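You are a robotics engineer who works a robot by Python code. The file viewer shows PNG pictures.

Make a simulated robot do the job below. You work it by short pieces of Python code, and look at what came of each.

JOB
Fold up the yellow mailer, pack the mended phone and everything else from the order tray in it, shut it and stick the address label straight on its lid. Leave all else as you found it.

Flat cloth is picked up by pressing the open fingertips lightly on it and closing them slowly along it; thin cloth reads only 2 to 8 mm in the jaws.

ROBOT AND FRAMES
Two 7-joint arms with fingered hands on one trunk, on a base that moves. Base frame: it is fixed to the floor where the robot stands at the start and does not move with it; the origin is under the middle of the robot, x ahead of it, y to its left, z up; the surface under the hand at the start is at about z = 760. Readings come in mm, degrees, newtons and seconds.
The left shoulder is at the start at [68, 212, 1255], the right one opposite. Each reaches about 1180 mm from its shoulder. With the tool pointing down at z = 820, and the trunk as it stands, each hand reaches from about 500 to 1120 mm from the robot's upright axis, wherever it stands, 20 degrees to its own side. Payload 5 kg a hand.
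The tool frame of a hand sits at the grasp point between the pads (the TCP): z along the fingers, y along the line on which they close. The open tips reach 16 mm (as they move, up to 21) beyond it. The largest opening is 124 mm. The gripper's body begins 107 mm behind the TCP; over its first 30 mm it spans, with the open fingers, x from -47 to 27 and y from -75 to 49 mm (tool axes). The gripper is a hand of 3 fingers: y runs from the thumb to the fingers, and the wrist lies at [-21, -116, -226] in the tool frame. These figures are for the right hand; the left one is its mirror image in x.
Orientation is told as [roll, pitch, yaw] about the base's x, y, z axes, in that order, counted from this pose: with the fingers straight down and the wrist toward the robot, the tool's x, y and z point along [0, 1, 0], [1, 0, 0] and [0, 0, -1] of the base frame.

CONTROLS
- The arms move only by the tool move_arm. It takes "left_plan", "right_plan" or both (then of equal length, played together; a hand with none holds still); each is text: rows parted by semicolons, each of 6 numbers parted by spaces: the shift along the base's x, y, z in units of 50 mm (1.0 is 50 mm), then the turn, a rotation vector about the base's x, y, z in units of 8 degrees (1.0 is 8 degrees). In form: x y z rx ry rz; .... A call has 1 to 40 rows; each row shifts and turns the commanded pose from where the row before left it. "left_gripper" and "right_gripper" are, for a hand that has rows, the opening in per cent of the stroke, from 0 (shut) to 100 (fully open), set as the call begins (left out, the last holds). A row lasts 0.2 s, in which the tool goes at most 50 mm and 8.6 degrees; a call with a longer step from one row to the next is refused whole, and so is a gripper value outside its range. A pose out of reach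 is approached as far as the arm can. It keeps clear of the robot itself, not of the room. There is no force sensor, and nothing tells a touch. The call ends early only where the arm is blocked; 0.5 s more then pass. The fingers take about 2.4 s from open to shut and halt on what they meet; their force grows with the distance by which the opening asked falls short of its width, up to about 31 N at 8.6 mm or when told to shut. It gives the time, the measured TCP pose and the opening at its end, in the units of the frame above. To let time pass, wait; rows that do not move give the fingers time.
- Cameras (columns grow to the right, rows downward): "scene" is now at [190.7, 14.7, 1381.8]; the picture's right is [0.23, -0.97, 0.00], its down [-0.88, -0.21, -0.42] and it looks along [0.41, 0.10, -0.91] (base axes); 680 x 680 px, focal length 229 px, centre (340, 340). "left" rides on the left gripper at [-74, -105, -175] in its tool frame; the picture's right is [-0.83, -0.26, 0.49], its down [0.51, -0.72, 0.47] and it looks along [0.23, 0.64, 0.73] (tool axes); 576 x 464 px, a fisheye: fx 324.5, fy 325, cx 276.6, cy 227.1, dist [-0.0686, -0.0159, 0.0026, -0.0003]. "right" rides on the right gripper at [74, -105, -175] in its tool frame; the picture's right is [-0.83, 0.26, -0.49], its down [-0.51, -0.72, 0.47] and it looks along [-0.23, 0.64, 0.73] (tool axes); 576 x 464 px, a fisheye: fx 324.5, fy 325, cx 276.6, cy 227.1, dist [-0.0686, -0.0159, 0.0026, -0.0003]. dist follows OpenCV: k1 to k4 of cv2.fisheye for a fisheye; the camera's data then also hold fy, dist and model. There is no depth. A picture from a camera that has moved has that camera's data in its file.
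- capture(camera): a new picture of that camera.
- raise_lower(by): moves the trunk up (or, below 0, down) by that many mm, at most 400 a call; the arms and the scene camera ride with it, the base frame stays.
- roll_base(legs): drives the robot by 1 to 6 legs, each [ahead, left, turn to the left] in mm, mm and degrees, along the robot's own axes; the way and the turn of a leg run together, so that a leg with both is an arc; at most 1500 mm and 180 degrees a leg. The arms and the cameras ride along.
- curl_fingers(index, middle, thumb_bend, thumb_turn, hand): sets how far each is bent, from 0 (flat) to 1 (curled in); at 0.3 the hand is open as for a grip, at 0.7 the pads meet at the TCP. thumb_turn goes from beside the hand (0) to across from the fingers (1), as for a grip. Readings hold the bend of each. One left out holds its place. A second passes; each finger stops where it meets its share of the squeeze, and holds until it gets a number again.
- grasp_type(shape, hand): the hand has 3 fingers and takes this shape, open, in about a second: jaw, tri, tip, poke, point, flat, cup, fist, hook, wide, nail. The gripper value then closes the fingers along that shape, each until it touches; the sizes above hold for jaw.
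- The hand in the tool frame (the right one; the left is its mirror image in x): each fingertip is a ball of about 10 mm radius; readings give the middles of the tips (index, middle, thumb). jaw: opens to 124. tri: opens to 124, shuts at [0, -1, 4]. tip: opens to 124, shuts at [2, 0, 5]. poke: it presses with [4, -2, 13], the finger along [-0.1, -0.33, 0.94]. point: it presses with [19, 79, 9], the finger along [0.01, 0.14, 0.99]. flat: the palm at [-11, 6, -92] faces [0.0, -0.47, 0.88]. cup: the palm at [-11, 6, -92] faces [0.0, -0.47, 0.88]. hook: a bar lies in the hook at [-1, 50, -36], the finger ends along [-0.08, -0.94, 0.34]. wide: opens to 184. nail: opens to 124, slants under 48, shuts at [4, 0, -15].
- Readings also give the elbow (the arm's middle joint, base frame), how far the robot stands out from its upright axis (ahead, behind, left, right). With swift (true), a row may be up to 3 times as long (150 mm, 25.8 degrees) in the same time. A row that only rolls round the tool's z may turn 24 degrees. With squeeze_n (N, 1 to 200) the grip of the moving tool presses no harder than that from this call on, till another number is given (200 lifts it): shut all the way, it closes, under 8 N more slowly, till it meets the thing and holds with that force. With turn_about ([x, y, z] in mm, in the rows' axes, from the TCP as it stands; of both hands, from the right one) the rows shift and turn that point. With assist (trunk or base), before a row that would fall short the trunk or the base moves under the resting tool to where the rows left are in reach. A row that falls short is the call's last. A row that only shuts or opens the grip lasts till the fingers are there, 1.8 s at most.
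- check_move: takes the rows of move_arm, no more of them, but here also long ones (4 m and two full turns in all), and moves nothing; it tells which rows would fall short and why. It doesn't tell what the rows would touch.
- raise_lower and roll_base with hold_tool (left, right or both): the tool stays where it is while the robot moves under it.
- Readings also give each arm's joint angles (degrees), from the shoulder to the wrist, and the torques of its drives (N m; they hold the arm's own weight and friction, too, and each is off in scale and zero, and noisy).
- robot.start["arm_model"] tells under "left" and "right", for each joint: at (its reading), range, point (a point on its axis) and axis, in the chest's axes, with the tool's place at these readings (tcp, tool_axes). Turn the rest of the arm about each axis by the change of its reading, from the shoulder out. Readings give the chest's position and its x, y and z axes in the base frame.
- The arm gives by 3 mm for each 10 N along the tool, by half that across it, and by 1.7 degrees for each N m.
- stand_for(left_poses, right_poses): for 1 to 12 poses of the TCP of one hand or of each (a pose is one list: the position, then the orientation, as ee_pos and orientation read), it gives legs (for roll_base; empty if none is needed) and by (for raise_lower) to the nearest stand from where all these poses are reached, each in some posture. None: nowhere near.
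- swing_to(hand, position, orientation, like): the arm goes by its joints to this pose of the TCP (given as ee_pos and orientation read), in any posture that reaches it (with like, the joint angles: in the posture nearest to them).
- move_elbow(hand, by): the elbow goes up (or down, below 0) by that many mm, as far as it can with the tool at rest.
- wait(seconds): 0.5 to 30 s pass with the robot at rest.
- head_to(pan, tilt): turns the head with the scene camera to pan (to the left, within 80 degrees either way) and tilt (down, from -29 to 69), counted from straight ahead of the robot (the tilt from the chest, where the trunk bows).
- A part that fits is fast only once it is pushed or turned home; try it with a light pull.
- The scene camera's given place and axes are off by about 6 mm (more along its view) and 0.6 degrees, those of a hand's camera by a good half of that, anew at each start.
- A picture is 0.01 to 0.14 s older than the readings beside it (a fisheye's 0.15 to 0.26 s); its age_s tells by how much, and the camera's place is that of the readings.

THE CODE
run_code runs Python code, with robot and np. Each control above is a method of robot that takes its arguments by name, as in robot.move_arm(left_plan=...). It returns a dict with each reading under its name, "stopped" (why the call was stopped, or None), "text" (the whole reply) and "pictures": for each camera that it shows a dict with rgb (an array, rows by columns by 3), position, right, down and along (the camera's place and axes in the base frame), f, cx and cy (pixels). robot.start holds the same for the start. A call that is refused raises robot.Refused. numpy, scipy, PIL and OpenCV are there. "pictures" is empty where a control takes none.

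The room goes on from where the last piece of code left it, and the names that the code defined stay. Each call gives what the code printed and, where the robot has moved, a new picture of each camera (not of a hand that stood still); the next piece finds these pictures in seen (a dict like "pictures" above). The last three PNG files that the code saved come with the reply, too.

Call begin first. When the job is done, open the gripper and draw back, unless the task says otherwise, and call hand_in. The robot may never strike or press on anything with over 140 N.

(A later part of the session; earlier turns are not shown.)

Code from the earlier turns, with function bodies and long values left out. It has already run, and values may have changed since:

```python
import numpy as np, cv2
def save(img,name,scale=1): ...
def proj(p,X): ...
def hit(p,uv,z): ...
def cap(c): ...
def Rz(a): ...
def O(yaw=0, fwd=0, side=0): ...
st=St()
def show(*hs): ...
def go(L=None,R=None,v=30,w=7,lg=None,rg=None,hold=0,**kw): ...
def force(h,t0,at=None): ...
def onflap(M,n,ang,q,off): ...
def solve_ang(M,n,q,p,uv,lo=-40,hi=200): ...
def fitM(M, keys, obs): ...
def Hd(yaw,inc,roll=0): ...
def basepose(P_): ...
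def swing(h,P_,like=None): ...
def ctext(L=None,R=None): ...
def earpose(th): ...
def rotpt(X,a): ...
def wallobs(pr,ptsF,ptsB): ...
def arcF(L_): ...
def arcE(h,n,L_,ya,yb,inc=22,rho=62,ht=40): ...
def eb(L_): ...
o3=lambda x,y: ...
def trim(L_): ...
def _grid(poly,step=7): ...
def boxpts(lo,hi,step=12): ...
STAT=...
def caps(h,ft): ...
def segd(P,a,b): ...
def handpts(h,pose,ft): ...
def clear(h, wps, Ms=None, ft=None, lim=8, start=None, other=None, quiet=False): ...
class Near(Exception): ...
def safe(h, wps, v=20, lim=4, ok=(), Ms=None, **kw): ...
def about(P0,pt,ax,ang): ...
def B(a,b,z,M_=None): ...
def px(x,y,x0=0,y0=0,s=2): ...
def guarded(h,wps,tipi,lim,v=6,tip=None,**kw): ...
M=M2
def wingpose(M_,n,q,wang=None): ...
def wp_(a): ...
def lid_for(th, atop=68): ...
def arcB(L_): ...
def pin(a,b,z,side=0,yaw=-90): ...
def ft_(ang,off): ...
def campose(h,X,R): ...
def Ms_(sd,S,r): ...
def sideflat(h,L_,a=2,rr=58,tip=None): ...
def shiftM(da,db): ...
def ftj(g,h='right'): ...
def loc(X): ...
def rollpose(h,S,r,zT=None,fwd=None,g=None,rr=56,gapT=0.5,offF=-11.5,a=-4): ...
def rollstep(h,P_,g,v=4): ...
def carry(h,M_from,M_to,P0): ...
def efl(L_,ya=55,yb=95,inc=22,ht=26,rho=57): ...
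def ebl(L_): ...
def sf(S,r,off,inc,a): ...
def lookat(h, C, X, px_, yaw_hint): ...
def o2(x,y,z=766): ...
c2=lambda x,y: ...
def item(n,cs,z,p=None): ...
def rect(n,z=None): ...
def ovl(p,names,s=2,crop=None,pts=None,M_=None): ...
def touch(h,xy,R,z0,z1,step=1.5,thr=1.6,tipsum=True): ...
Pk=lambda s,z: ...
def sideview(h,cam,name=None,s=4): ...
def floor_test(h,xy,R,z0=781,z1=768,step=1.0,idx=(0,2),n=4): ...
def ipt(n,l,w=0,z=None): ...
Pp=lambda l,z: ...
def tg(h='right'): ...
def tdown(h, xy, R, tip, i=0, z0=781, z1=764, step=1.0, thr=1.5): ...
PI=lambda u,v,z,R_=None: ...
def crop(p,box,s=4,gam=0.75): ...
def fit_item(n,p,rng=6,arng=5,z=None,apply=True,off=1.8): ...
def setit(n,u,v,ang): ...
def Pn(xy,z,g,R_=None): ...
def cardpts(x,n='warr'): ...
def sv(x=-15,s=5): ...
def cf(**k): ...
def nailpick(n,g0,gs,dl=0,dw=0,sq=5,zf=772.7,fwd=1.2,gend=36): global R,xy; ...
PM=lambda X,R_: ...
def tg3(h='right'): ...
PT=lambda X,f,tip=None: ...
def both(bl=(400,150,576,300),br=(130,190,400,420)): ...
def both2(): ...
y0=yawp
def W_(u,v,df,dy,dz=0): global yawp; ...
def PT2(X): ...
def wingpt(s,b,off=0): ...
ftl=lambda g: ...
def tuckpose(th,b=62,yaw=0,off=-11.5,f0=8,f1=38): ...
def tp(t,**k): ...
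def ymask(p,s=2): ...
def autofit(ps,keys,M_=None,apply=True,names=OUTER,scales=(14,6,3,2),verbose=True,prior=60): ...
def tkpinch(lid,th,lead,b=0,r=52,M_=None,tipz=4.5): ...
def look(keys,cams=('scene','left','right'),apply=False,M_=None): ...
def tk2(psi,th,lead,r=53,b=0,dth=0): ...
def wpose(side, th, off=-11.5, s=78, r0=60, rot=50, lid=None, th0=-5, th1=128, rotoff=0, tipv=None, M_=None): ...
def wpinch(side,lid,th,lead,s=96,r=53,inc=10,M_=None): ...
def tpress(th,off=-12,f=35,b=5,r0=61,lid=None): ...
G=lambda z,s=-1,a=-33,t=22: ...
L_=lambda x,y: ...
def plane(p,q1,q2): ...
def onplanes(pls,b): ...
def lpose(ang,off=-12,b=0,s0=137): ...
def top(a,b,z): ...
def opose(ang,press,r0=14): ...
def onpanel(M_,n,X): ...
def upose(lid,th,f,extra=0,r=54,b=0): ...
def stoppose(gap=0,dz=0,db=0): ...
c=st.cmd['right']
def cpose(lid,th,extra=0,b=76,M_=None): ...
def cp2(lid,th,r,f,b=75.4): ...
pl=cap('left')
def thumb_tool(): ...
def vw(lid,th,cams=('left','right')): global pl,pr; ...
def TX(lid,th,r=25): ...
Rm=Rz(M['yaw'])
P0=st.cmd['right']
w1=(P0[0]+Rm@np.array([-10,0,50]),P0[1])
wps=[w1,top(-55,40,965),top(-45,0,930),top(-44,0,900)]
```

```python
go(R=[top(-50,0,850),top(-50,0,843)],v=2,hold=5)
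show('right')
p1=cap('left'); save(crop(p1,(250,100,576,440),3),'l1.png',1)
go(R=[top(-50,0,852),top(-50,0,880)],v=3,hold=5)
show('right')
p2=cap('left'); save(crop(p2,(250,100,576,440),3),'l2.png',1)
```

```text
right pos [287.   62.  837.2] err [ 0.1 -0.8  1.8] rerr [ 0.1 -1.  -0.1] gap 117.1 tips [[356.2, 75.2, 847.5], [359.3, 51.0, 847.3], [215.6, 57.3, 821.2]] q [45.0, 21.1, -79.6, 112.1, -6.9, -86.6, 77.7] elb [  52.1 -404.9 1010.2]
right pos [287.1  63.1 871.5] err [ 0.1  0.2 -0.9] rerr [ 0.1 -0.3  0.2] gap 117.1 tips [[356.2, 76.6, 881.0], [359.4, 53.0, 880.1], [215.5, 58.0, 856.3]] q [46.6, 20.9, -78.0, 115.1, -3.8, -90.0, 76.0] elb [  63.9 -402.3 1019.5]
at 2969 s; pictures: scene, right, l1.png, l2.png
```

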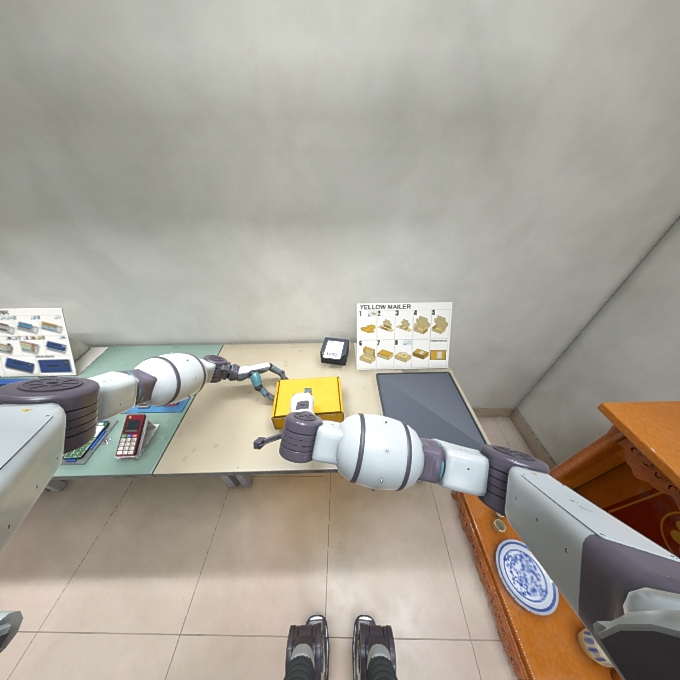

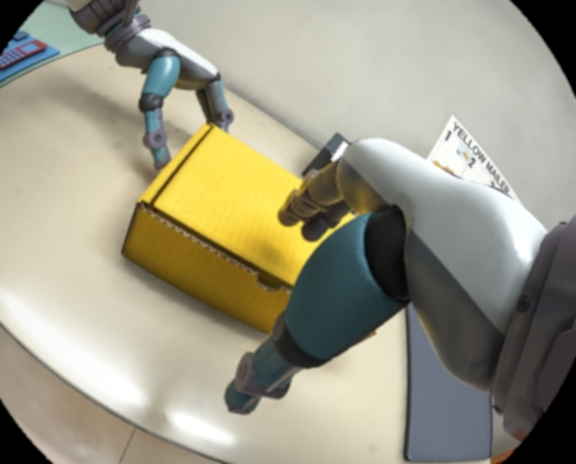

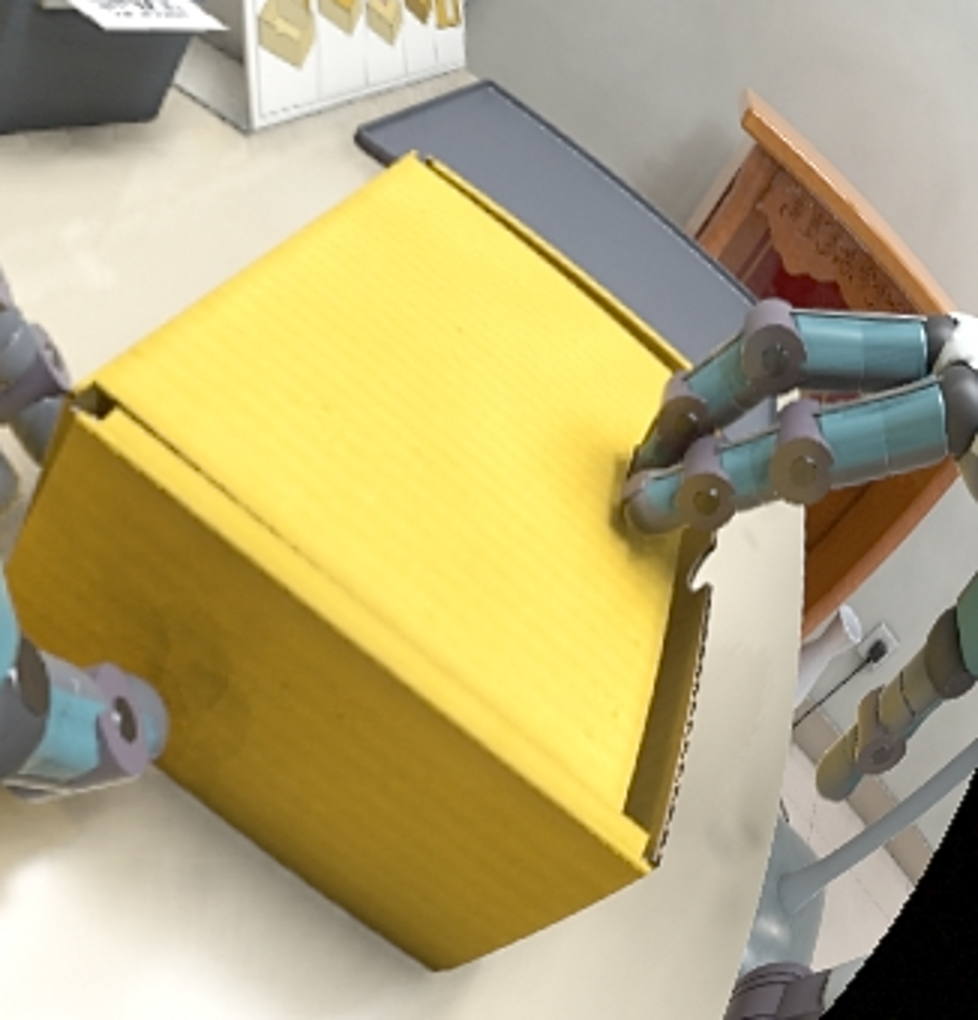

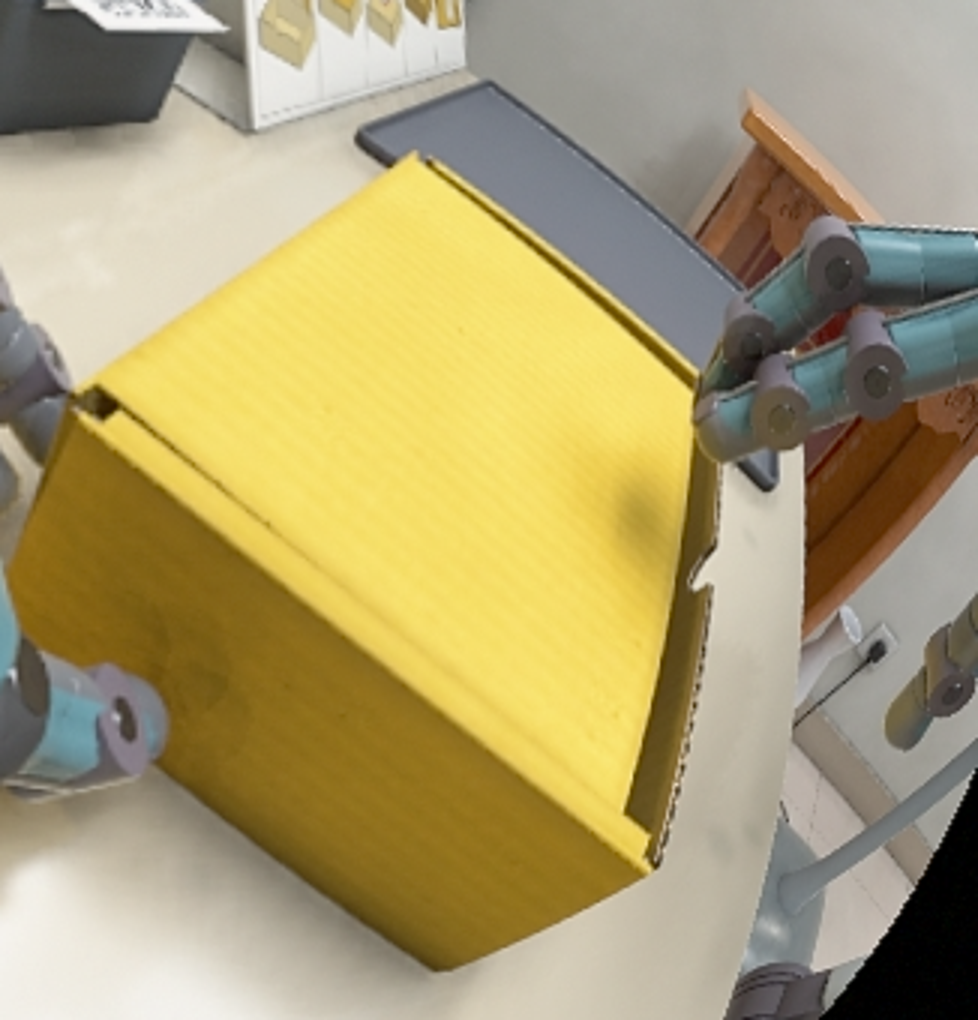

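```python
M['lid']=93; M['tuck']=88
wl=[stoppose(12,-4,8),stoppose(15,15,55),(np.array([440,300,870.]),O(-50,10,-25))]
print(clear('left',wl,ft=ftl(45)))
go(L=wl[:1],v=5); go(L=wl[1:],v=15,w=5)
go(R=[top(-50,0,930),(np.array([330,-120,950.]),O(20,10))],v=25)
show()
ps={c:cap(c) for c in ('scene','left','right')}
save(crop(ps['scene'],(250,290,480,450),5),'s.png',1)
print(STAT)
```

```text
left near: {'B/tip0': (6, 0)}
{('B', 'tip0'): (6, 0)}
left pos [442.4 297.3 865.8] err [ 2.4 -2.7 -4.2] rerr [ 0.5 -0.1  0.1] gap 54.7 tips [[458.3, 264.0, 871.3], [476.2, 276.3, 860.6], [417.3, 324.0, 856.3]] q [79.4, 55.4, -104.2, 67.0, -23.7, 50.7, 108.6] elb [  58.3  532.2 1268.5]
right pos [ 330.  -121.2  949.9] err [ 0.  -1.2 -0.1] rerr [-0.1 -0.5  0.2] gap 117.1 tips [[392.5, -88.7, 959.4], [402.3, -110.5, 958.7], [262.8, -146.3, 934.6]] q [53.0, 48.7, -70.2, 126.5, 18.6, -65.7, 58.6] elb [  23.3 -600.4 1139.8]
{'tray': array([[ 215. , -556. ,  765. ],
       [ 215. , -556. ,  774. ],
       [ 215. , -535.4,  765. ],
       ...,
       [ 578. , -225.6,  774. ],
       [ 578. , -205. ,  765. ],
       [ 578. , -205. ,  774. ]], shape=(684, 3)), 'disp': array([[610. , -90. , 760. ],
       [610. , -90. , 772.9],
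       [610. , -90. , 785.7],
       ...,
       [790. ,  45. , 824.3],
       [790. ,  45. , 837.1],
       [790. ,  45. , 850. ]], shape=(696, 3)), 'sheet': array([[ 600., -545.,  760.],
       [ 600., -530.,  760.],
       [ 600., -515.,  760.],
       ...,
       [ 694., -155., 1045.],
       [ 694., -140., 1045.],
       [ 694., -125., 1045.]], shape=(580, 3)), 'nbr': array([[ 230. ,  570. ,  760. ],
       [ 230. ,  570. ,  773.1],
       [ 230. ,  570. ,  786.2],
       ...,
       [ 700. ,  974.4,  790. ],
       [ 700. , 1000. ,  760. ],
       [ 700. , 1000. ,  790. ]], shape=(1284, 3))}
at 2977 s; pictures: scene, right, left, s.png
```

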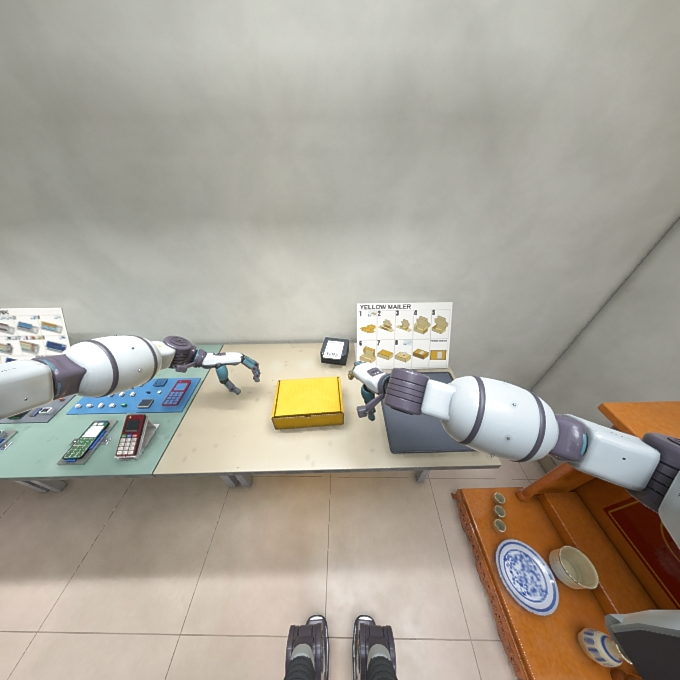

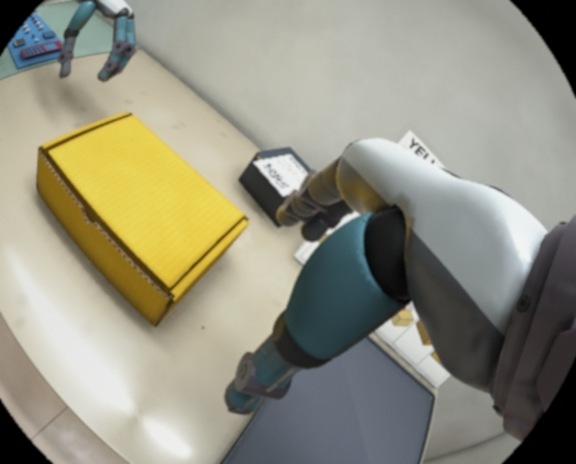

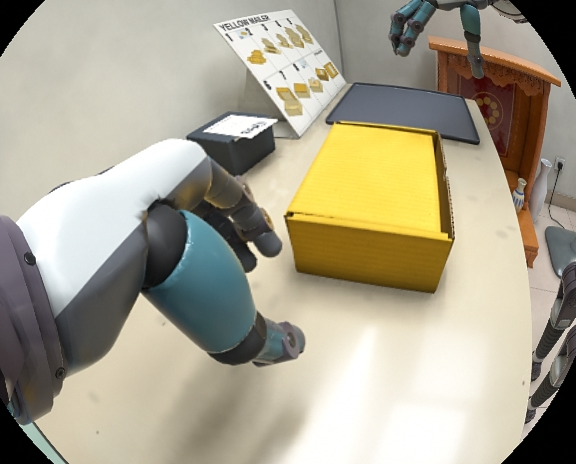

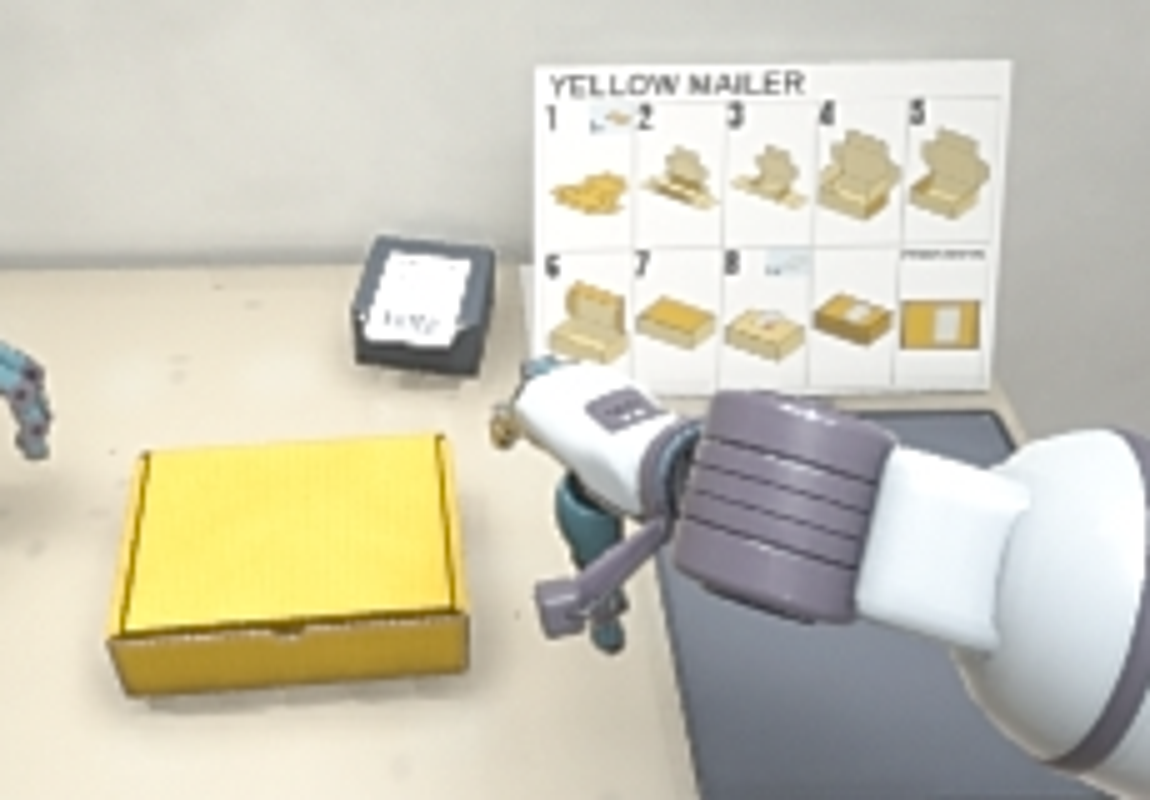

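```python
psn=ps['scene']
# sheet plane from scene: bottom corners on table
for uv in [px(530,397,250,290,5),px(990,388,250,290,5)]:
    print(hit(psn,uv,761).round(1))
X=np.array([628,-440,835.])
for C in [(470,-440,890),(460,-420,930),(480,-450,900)]:
  for pxx in [(170,200),(200,150),(150,260)]:
    for yh in (-40,-70,0):
        try:
            P,ang=lookat('right',np.array(C,float),X,pxx,yh)
            print(C,pxx,yh,P[0].round(),np.round(ang))
        except Exception as e: print(e)
```

```text
[ 611.2 -125.7  761. ]
[ 622.6 -554.4  761. ]
(470, -440, 890) (170, 200) -40 [ 637. -522.  778.] [-25.  30.  22.]
(470, -440, 890) (170, 200) -70 [ 628. -500.  754.] [-40.  19.  40.]
(470, -440, 890) (170, 200) 0 [ 650. -533.  812.] [-2. 35. -4.]
(470, -440, 890) (200, 150) -40 [ 620. -505.  747.] [-22.  20.  22.]
(470, -440, 890) (200, 150) -70 [ 614. -475.  731.] [-34.  11.  39.]
(470, -440, 890) (200, 150) 0 [ 633. -534.  781.] [-3. 25. -4.]
(470, -440, 890) (150, 260) -40 [ 654. -530.  818.] [-26.  42.  23.]
(470, -440, 890) (150, 260) -70 [ 643. -523.  789.] [-45.  31.  42.]
(470, -440, 890) (150, 260) 0 [ 665. -525.  847.] [-1. 46. -2.]
(460, -420, 930) (170, 200) -40 [ 594. -518.  791.] [-30.  21.  17.]
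(460, -420, 930) (170, 200) -70 [ 582. -490.  765.] [-47.  10.  36.]
(460, -420, 930) (170, 200) 0 [ 615. -533.  828.] [-5. 25. -8.]
(460, -420, 930) (200, 150) -40 [ 574. -500.  764.] [-27.  11.  17.]
(460, -420, 930) (200, 150) -70 [ 568. -462.  747.] [-42.   1.  35.]
(460, -420, 930) (200, 150) 0 [ 593. -534.  801.] [-6. 15. -9.]
(460, -420, 930) (150, 260) -40 [ 616. -529.  826.] [-30.  32.  18.]
(460, -420, 930) (150, 260) -70 [ 600. -517.  795.] [-51.  21.  37.]
(460, -420, 930) (150, 260) 0 [ 636. -525.  858.] [-4. 36. -7.]
(480, -450, 900) (170, 200) -40 [ 640. -517.  769.] [-24.  24.  24.]
(480, -450, 900) (170, 200) -70 [ 627. -490.  745.] [-40.  11.  42.]
(480, -450, 900) (170, 200) 0 [ 658. -531.  805.] [-1. 31. -1.]
(480, -450, 900) (200, 150) -40 [ 620. -499.  741.] [-21.  14.  24.]
(480, -450, 900) (200, 150) -70 [ 611. -465.  727.] [-33.   4.  41.]
(480, -450, 900) (200, 150) 0 [ 638. -531.  775.] [-1. 21. -1.]
(480, -450, 900) (150, 260) -40 [ 660. -527.  807.] [-26.  36.  25.]
(480, -450, 900) (150, 260) -70 [ 645. -516.  775.] [-45.  22.  44.]
(480, -450, 900) (150, 260) 0 [ 675. -523.  839.] [ 0. 42.  0.]
at 2977 s; pictures: none, as the robot has not moved
```

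```python
X=np.array([635,-450,840.])
for C in [(400,-420,950),(390,-430,930)]:
  for pxx in [(150,280),(170,320)]:
    for yh in (0,15):
        P,ang=lookat('right',np.array(C,float),X,pxx,yh)
        print(C,pxx,yh,P[0].round(),np.round(ang)); clear('right',[P],ft=ftj(100),lim=40,start=P)
```

```text
(400, -420, 950) (150, 280) 0 [ 586. -521.  901.] [-3. 43. -6.]
right near: {'sheet/f0': (24, 0), 'sheet/tip0': (8, 0), 'sheet/f1': (26, 0), 'sheet/tip1': (12, 0)}
(400, -420, 950) (150, 280) 15 [ 591. -515.  910.] [  7.  42. -15.]
right near: {'sheet/f0': (20, 0), 'sheet/tip0': (7, 0), 'sheet/f1': (22, 0), 'sheet/tip1': (9, 0)}
(400, -420, 950) (170, 320) 0 [ 598. -500.  911.] [-1. 48. -1.]
right near: {'sheet/f0': (23, 0), 'sheet/tip0': (7, 0), 'sheet/f1': (21, 0), 'sheet/tip1': (6, 0)}
(400, -420, 950) (170, 320) 15 [ 602. -493.  917.] [  9.  46. -11.]
right near: {'sheet/f0': (19, 0), 'sheet/tip0': (6, 0), 'sheet/f1': (19, 0), 'sheet/tip1': (4, 0)}
(390, -430, 930) (150, 280) 0 [ 583. -524.  896.] [-2. 48. -4.]
right near: {'sheet/f0': (31, 0), 'sheet/tip0': (15, 0), 'sheet/f1': (33, 0), 'sheet/tip1': (17, 0)}
(390, -430, 930) (150, 280) 15 [ 587. -518.  904.] [  7.  47. -13.]
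right near: {'sheet/f0': (29, 0), 'sheet/tip0': (14, 0), 'sheet/f1': (32, 0), 'sheet/tip1': (16, 0)}
(390, -430, 930) (170, 320) 0 [ 593. -503.  907.] [ 0. 53.  0.]
right near: {'sheet/f0': (32, 0), 'sheet/tip0': (15, 0), 'sheet/f1': (31, 0), 'sheet/tip1': (14, 0)}
(390, -430, 930) (170, 320) 15 [ 596. -496.  913.] [10. 52. -9.]
right near: {'sheet/f0': (30, 0), 'sheet/tip0': (14, 0), 'sheet/f1': (29, 0), 'sheet/tip1': (14, 0)}
at 2977 s; pictures: none, as the robot has not moved
```

```python
P,ang=lookat('right',np.array([362,-430,935.]),X,(160,280),0)
print(P[0].round(),ang)
wps=[(np.array([420,-350,950.]),O(5,30)),P]
print(ctext(R=wps)); clear('right',wps,ft=ftj(100),lim=45)
```

```text
[ 558. -517.  899.] [-1.5 48.3 -2.7]
every row is in reach
None
right near: {'sheet/tip0': (41, 1), 'sheet/tip1': (42, 1)}
at 2979 s; pictures: scene
```

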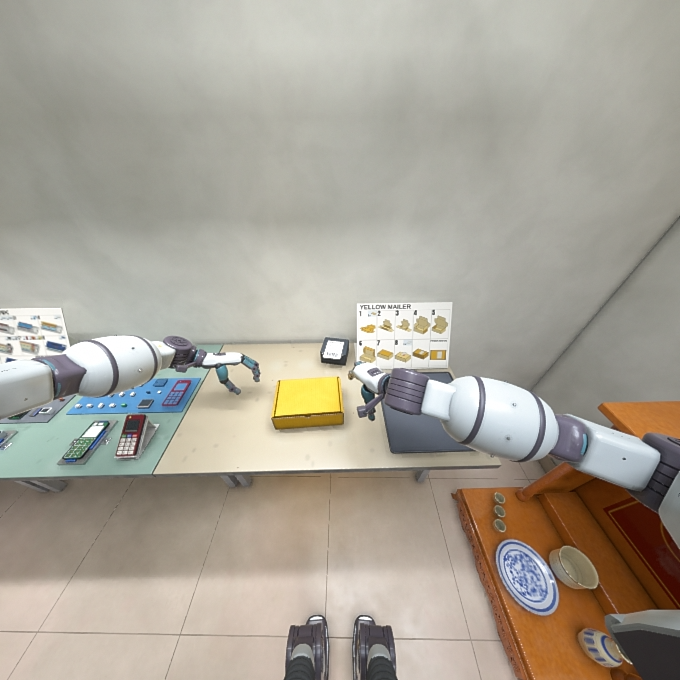

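```python
go(R=wps[:1],v=25); show('right')
go(R=wps[1:],v=20,hold=3); show('right')
pr=cap('right')
import cv2
def rect(p,o,ex,ey,w,h,s=4):
    xs=np.arange(0,w,1/s); ys=np.arange(0,h,1/s); XX,YY=np.meshgrid(xs,ys)
    P3=np.array(o)+XX[...,None]*np.array(ex)+YY[...,None]*np.array(ey)
    uv=np.array(proj(p,P3.reshape(-1,3))).reshape(XX.shape+(2,)).astype(np.float32)
    return cv2.remap(p['rgb'],uv[...,0],uv[...,1],cv2.INTER_CUBIC)
ex=np.array([11.4,-428.7,0]); ex/=np.linalg.norm(ex); up=np.array([0.30,0.008,0.954])
o=np.array([611.2,-125.7,761])+ex*160+up*150
save(rect(pr,o,ex,-up,280,150,4),'sh.png',1)
```

```text
right pos [ 420.6 -351.5  952.3] err [ 0.6 -1.5  2.3] rerr [ 0.2 -0.4  0.2] gap 117.1 tips [[482.0, -337.2, 985.2], [485.9, -360.7, 984.9], [358.7, -357.2, 913.4]] q [38.1, 66.3, -58.2, 117.8, -9.6, -42.1, 82.3] elb [-100.2 -689.3 1193.7]
right pos [ 558.4 -517.2  899.6] err [0.8 0.1 0.3] rerr [-0.2 -0.4  0.4] gap 117.1 tips [[607.7, -509.3, 950.2], [608.2, -533.1, 951.3], [511.5, -516.7, 843.2]] q [28.5, 53.2, -40.3, 85.3, -58.4, -24.7, 116.2] elb [ -96.5 -634.8 1098.2]
at 2987 s; pictures: scene, right, sh.png
```

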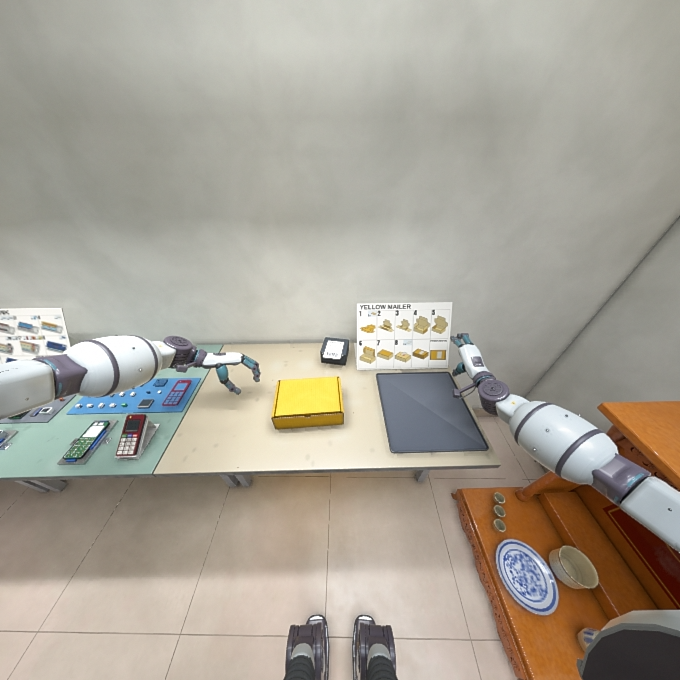

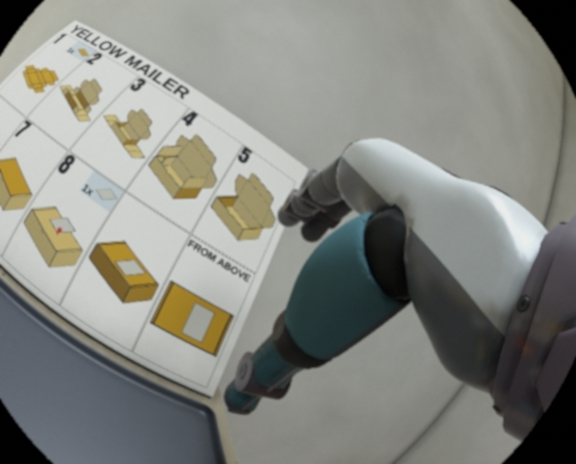

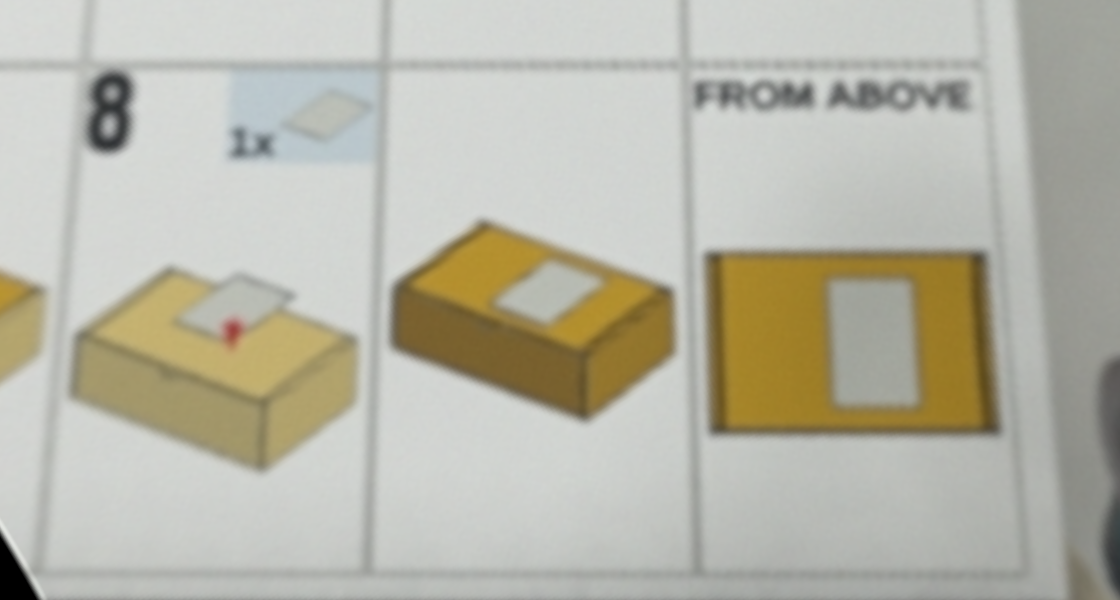

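```python
go(R=[(np.array([420,-350,950.]),O(5,30)),(np.array([400,-220,950.]),O(0,45))],v=25)
X=np.array([660,-25,840.])
for h,C,pxx,yh in [('right',(450,-40,960),(160,260),0),('right',(480,-60,1000),(160,260),0),('left',(600,190,930),(400,230),-60),('left',(560,150,980),(400,230),-45),('left',(620,200,880),(400,230),-70)]:
    P,ang=lookat(h,np.array(C,float),X,pxx,yh)
    print(h,C,P[0].round(),np.round(ang)); clear(h,[P],ft=ftj(100) if h=='right' else ftl(45),lim=50,start=P)
```

```text
right (450, -40, 960) [ 638. -108.  874.] [ 1. 35.  1.]
right near: {'sheet/f0': (13, 0), 'sheet/tip0': (31, 0), 'sheet/f1': (-6, 0), 'sheet/tip1': (24, 0), 'disp/th': (29, 0), 'sheet/th': (45, 0), 'disp/tip2': (26, 0), 'sheet/tip2': (35, 0), 'sheet/palm': (33, 0)}
right (480, -60, 1000) [ 649. -111.  874.] [ 2. 23.  5.]
right near: {'sheet/f0': (6, 0), 'disp/tip0': (39, 0), 'sheet/f1': (-3, 0), 'disp/tip1': (47, 0), 'sheet/th': (40, 0), 'disp/th': (28, 0), 'disp/tip2': (26, 0), 'sheet/tip2': (33, 0), 'sheet/palm': (2, 0)}
left (600, 190, 930) [738.  42. 851.] [-63.  38.  -6.]
left near: {'disp/f0': (29, 0), 'disp/tip0': (11, 0), 'disp/f1': (30, 0), 'disp/tip1': (9, 0), 'disp/th': (25, 0), 'disp/tip2': (13, 0)}
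left (560, 150, 980) [717.  62. 859.] [-48.  25.  -5.]
left near: {'disp/f0': (30, 0), 'disp/tip0': (12, 0), 'disp/f1': (29, 0), 'disp/tip1': (9, 0), 'disp/th': (39, 0), 'disp/tip2': (31, 0)}
left (620, 200, 880) [746.  26. 847.] [-72.  50.  -3.]
left near: {'disp/f0': (30, 0), 'disp/tip0': (14, 0), 'disp/f1': (32, 0), 'disp/tip1': (13, 0), 'disp/th': (7, 0), 'disp/tip2': (-5, 0), 'table/tip2': (45, 0)}
at 2992 s; pictures: scene, right
```

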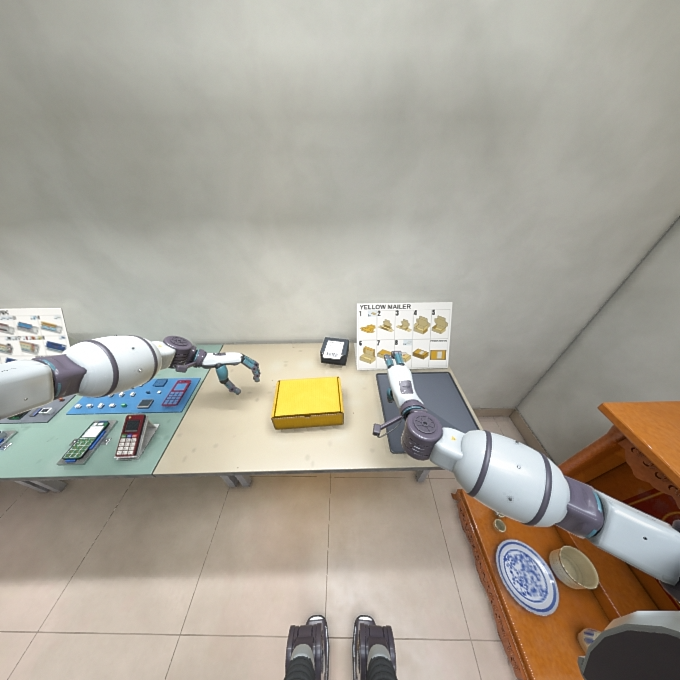

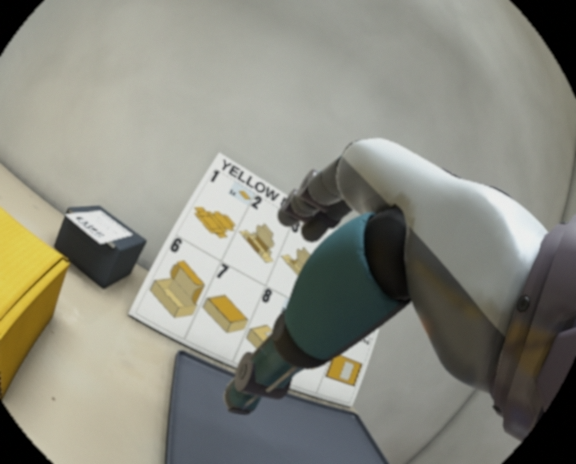

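```python
X=np.array([660,-25,840.])
cands=[('left',(570,235,900),(400,230),-80),('left',(590,240,890),(380,200),-90),('left',(520,120,1030),(400,260),-45),('left',(540,100,1060),(400,280),-60)]
PP=[]
for h,C,pxx,yh in cands:
    P,ang=lookat(h,np.array(C,float),X,pxx,yh); PP.append(P)
    print(h,C,P[0].round(),np.round(ang),[(P[0]+P[1]@t).round() for t in np.array(ftl(45))]); clear(h,[P],ft=ftl(45),lim=50,start=P)
    print(ctext(L=[P]))
```

```text
left (570, 235, 900) [720.  81. 872.] [-74.  48.   9.] [array([721.,  50., 896.]), array([743.,  59., 898.]), array([714., 103., 840.])]
left near: {'disp/tip0': (36, 0), 'disp/tip1': (40, 0), 'disp/tip2': (48, 0)}
left hand would fall short: row 4 (row 4: joint 4 at its end (1 is at the shoulder); short by 89.0 mm and 12.0 degrees; the last pose is in reach with the trunk moved by -150.0 mm; with assist the robot looks for a place from which the rows are in reach)
None
left (590, 240, 890) [728.  77. 851.] [-81.  44.  13.] [array([726.,  44., 873.]), array([749.,  51., 877.]), array([725., 102., 822.])]
left near: {'disp/f0': (30, 0), 'disp/tip0': (13, 0), 'disp/f1': (37, 0), 'disp/tip1': (18, 0), 'disp/tip2': (48, 0)}
left hand would fall short: row 3, 4 (row 3: the arm is stretched; short by 29.0 mm and 4.0 degrees; the last pose is in reach with the trunk moved by -200.0 mm; with assist the robot looks for a place from which the rows are in reach)
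None
left (520, 120, 1030) [691.  64. 908.] [-44.  22.   2.] [array([712.,  32., 918.]), array([728.,  49., 918.]), array([666.,  88., 891.])]
left near: {'disp/tip2': (49, 0)}
every row is in reach
None
left (540, 100, 1060) [701.  32. 932.] [-57.  16.   8.] [array([716.,  -5., 936.]), array([735.,   9., 939.]), array([682.,  63., 918.])]
left near: {}
every row is in reach
None
at 2995 s; pictures: scene
```

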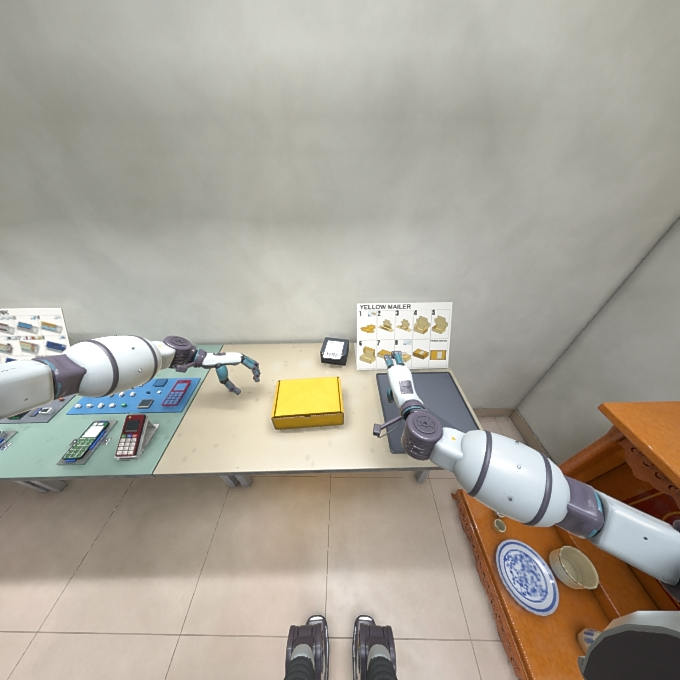

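```python
wl=[(np.array([500,260,930.]),O(-48,15,-15)),PP[2]]
print(ctext(L=wl)); d=clear('left',wl,ft=ftl(45),lim=30)
go(L=wl,v=25,hold=3); show('left')
pA=cap('left')
save(crop(pA,(300,160,520,340),5),'a.png',1)
```

```text
every row is in reach
None
left near: {}
left pos [693.6  62.8 903.5] err [ 2.9 -0.9 -4.8] rerr [ 0.4  0.2 -0.1] gap 54.7 tips [[713.3, 32.4, 912.3], [730.5, 49.5, 912.2], [669.2, 86.1, 886.3]] q [83.3, 29.3, -103.3, 55.5, -31.6, 15.3, 113.2] elb [ 195.9  361.9 1255. ]
at 3001 s; pictures: scene, left, a.png
```

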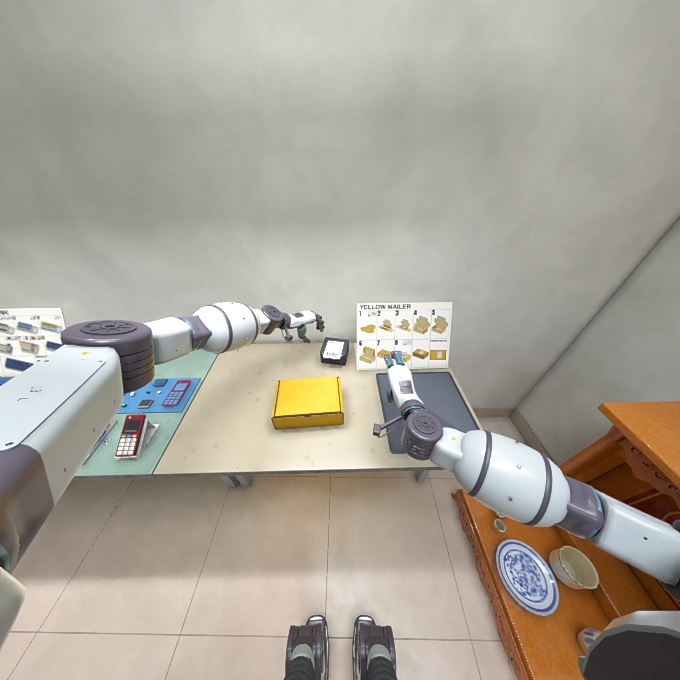

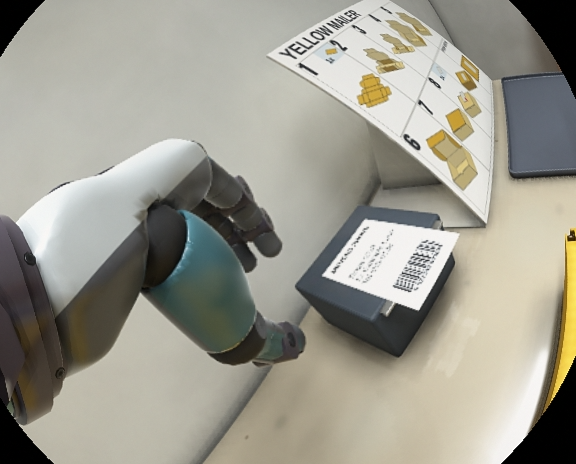

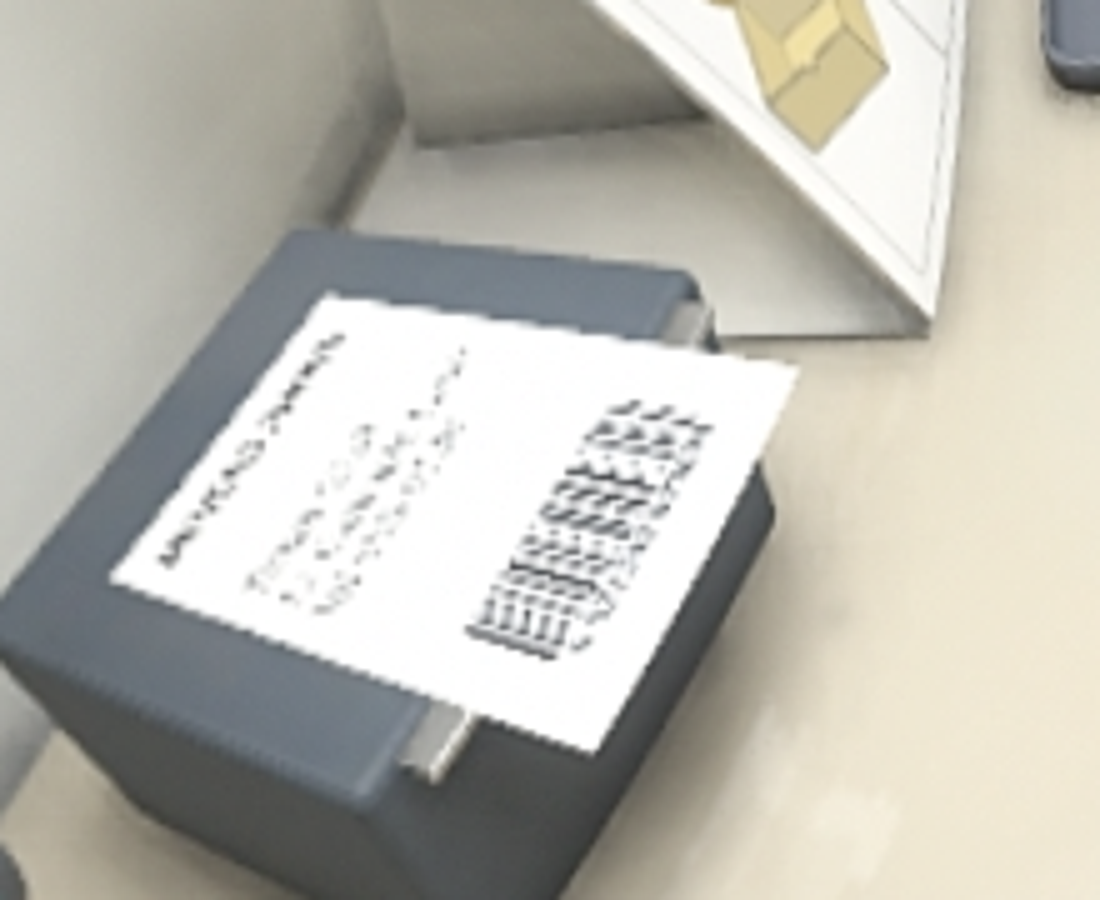

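```python
wl=[(np.array([600,200,880.]),O(-55,25,-15))]
print(ctext(L=wl)); d=clear('left',wl,ft=ftl(45),lim=30)
go(L=wl,v=25,hold=3); show('left')
pB=cap('left')
wr=[(np.array([540,-70,910.]),O(5,45))]
print(ctext(R=wr)); d=clear('right',wr,ft=ftj(100),lim=40,other='left')
cA={'FL':(110,580),'FR':(326,294),'NR':(799,367),'NL':(596,754)}
cA={k:px(*v,300,160,5) for k,v in cA.items()}
for k,v in cA.items(): print(k,hit(pA,v,840).round(1),proj(pB,hit(pA,v,840)).round(1))
c=proj(pB,hit(pA,np.mean(list(cA.values()),0),840)); x0,y0=int(c[0])-70,int(c[1])-50; print(x0,y0)
save(crop(pB,(x0,y0,x0+140,y0+110),8),'b.png',1)
```

```text
every row is in reach
None
left near: {}
left pos [602.9 199.5 876.6] err [ 2.9 -0.5 -3.4] rerr [ 0.3 -0.  -0.3] gap 54.7 tips [[615.6, 165.5, 889.2], [635.6, 177.2, 883.5], [583.1, 225.7, 857.7]] q [72.7, 35.0, -86.7, 39.6, -22.1, 57.1, 93.2] elb [ 151.   404.7 1196.9]
every row is in reach
None
Traceback (most recent call last):
  File "code341", line 6, in <module>
    print(ctext(R=wr)); d=clear('right',wr,ft=ftj(100),lim=40,other='left')
                          ~~~~~^^^^^^^^^^^^^^^^^^^^^^^^^^^^^^^^^^^^^^^^^^^^
numpy._core._exceptions._UFuncNoLoopError: ufunc 'matmul' did not contain a loop with signature matching types (dtype('<U1'), dtype('float64')) -> None
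at 3006 s; pictures: scene, left
```

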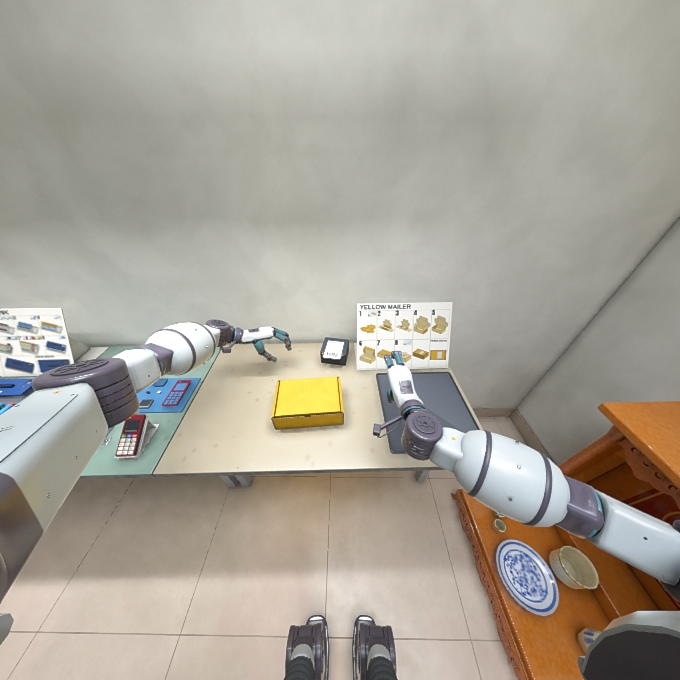

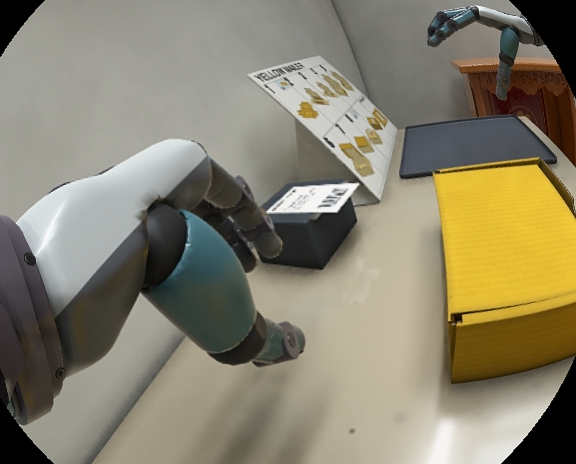

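```python
d=clear('right',wr,ft=ftj(100),lim=40)
if not [k for k,v in d.items() if v[0]<20]:
    go(R=wr,v=25,hold=3); show('right')
pC=cap('right')
cA={'FL':(110,580),'FR':(326,294),'NR':(799,367),'NL':(596,754)}
cA={k:px(*v,300,160,5) for k,v in cA.items()}
for k,v in cA.items(): print(k,hit(pA,v,840).round(1),proj(pB,hit(pA,v,840)).round(1),proj(pC,hit(pA,v,840)).round(1))
save(crop(pB,(245,165,385,275),8),'b.png',1)
c=proj(pC,hit(pA,np.mean(list(cA.values()),0),840)); x0,y0=int(c[0])-80,int(c[1])-70; print(x0,y0)
save(crop(pC,(x0,y0,x0+160,y0+160),7),'c.png',1)
```

```text
right near: {'eBR/tip2': (22, 0), 'SR/tip2': (17, 0), 'PR/tip2': (17, 0), 'IR/tip2': (23, 0), 'eBR/th': (31, 0), 'SR/th': (27, 0), 'PR/th': (27, 0), 'IR/th': (31, 0), 'B/tip2': (21, 0), 'lid/tip2': (28, 0), 'wR/tip2': (28, 0), 'B/th': (34, 0), 'lid/th': (35, 0), 'wR/th': (35, 0)}
FL [724.3   8.2 840. ] [265.4 210.2] [ 98.7 207.4]
FR [712.1 -65.6 840. ] [293.7 184.7] [130.3 230.8]
NR [603.1 -46.9 840. ] [359.1 180.3] [ 98.4 238.8]
NL [614.7  26.6 840. ] [336.4 208.9] [ 63.6 210.2]
15 150
at 3008 s; pictures: b.png, c.png
```

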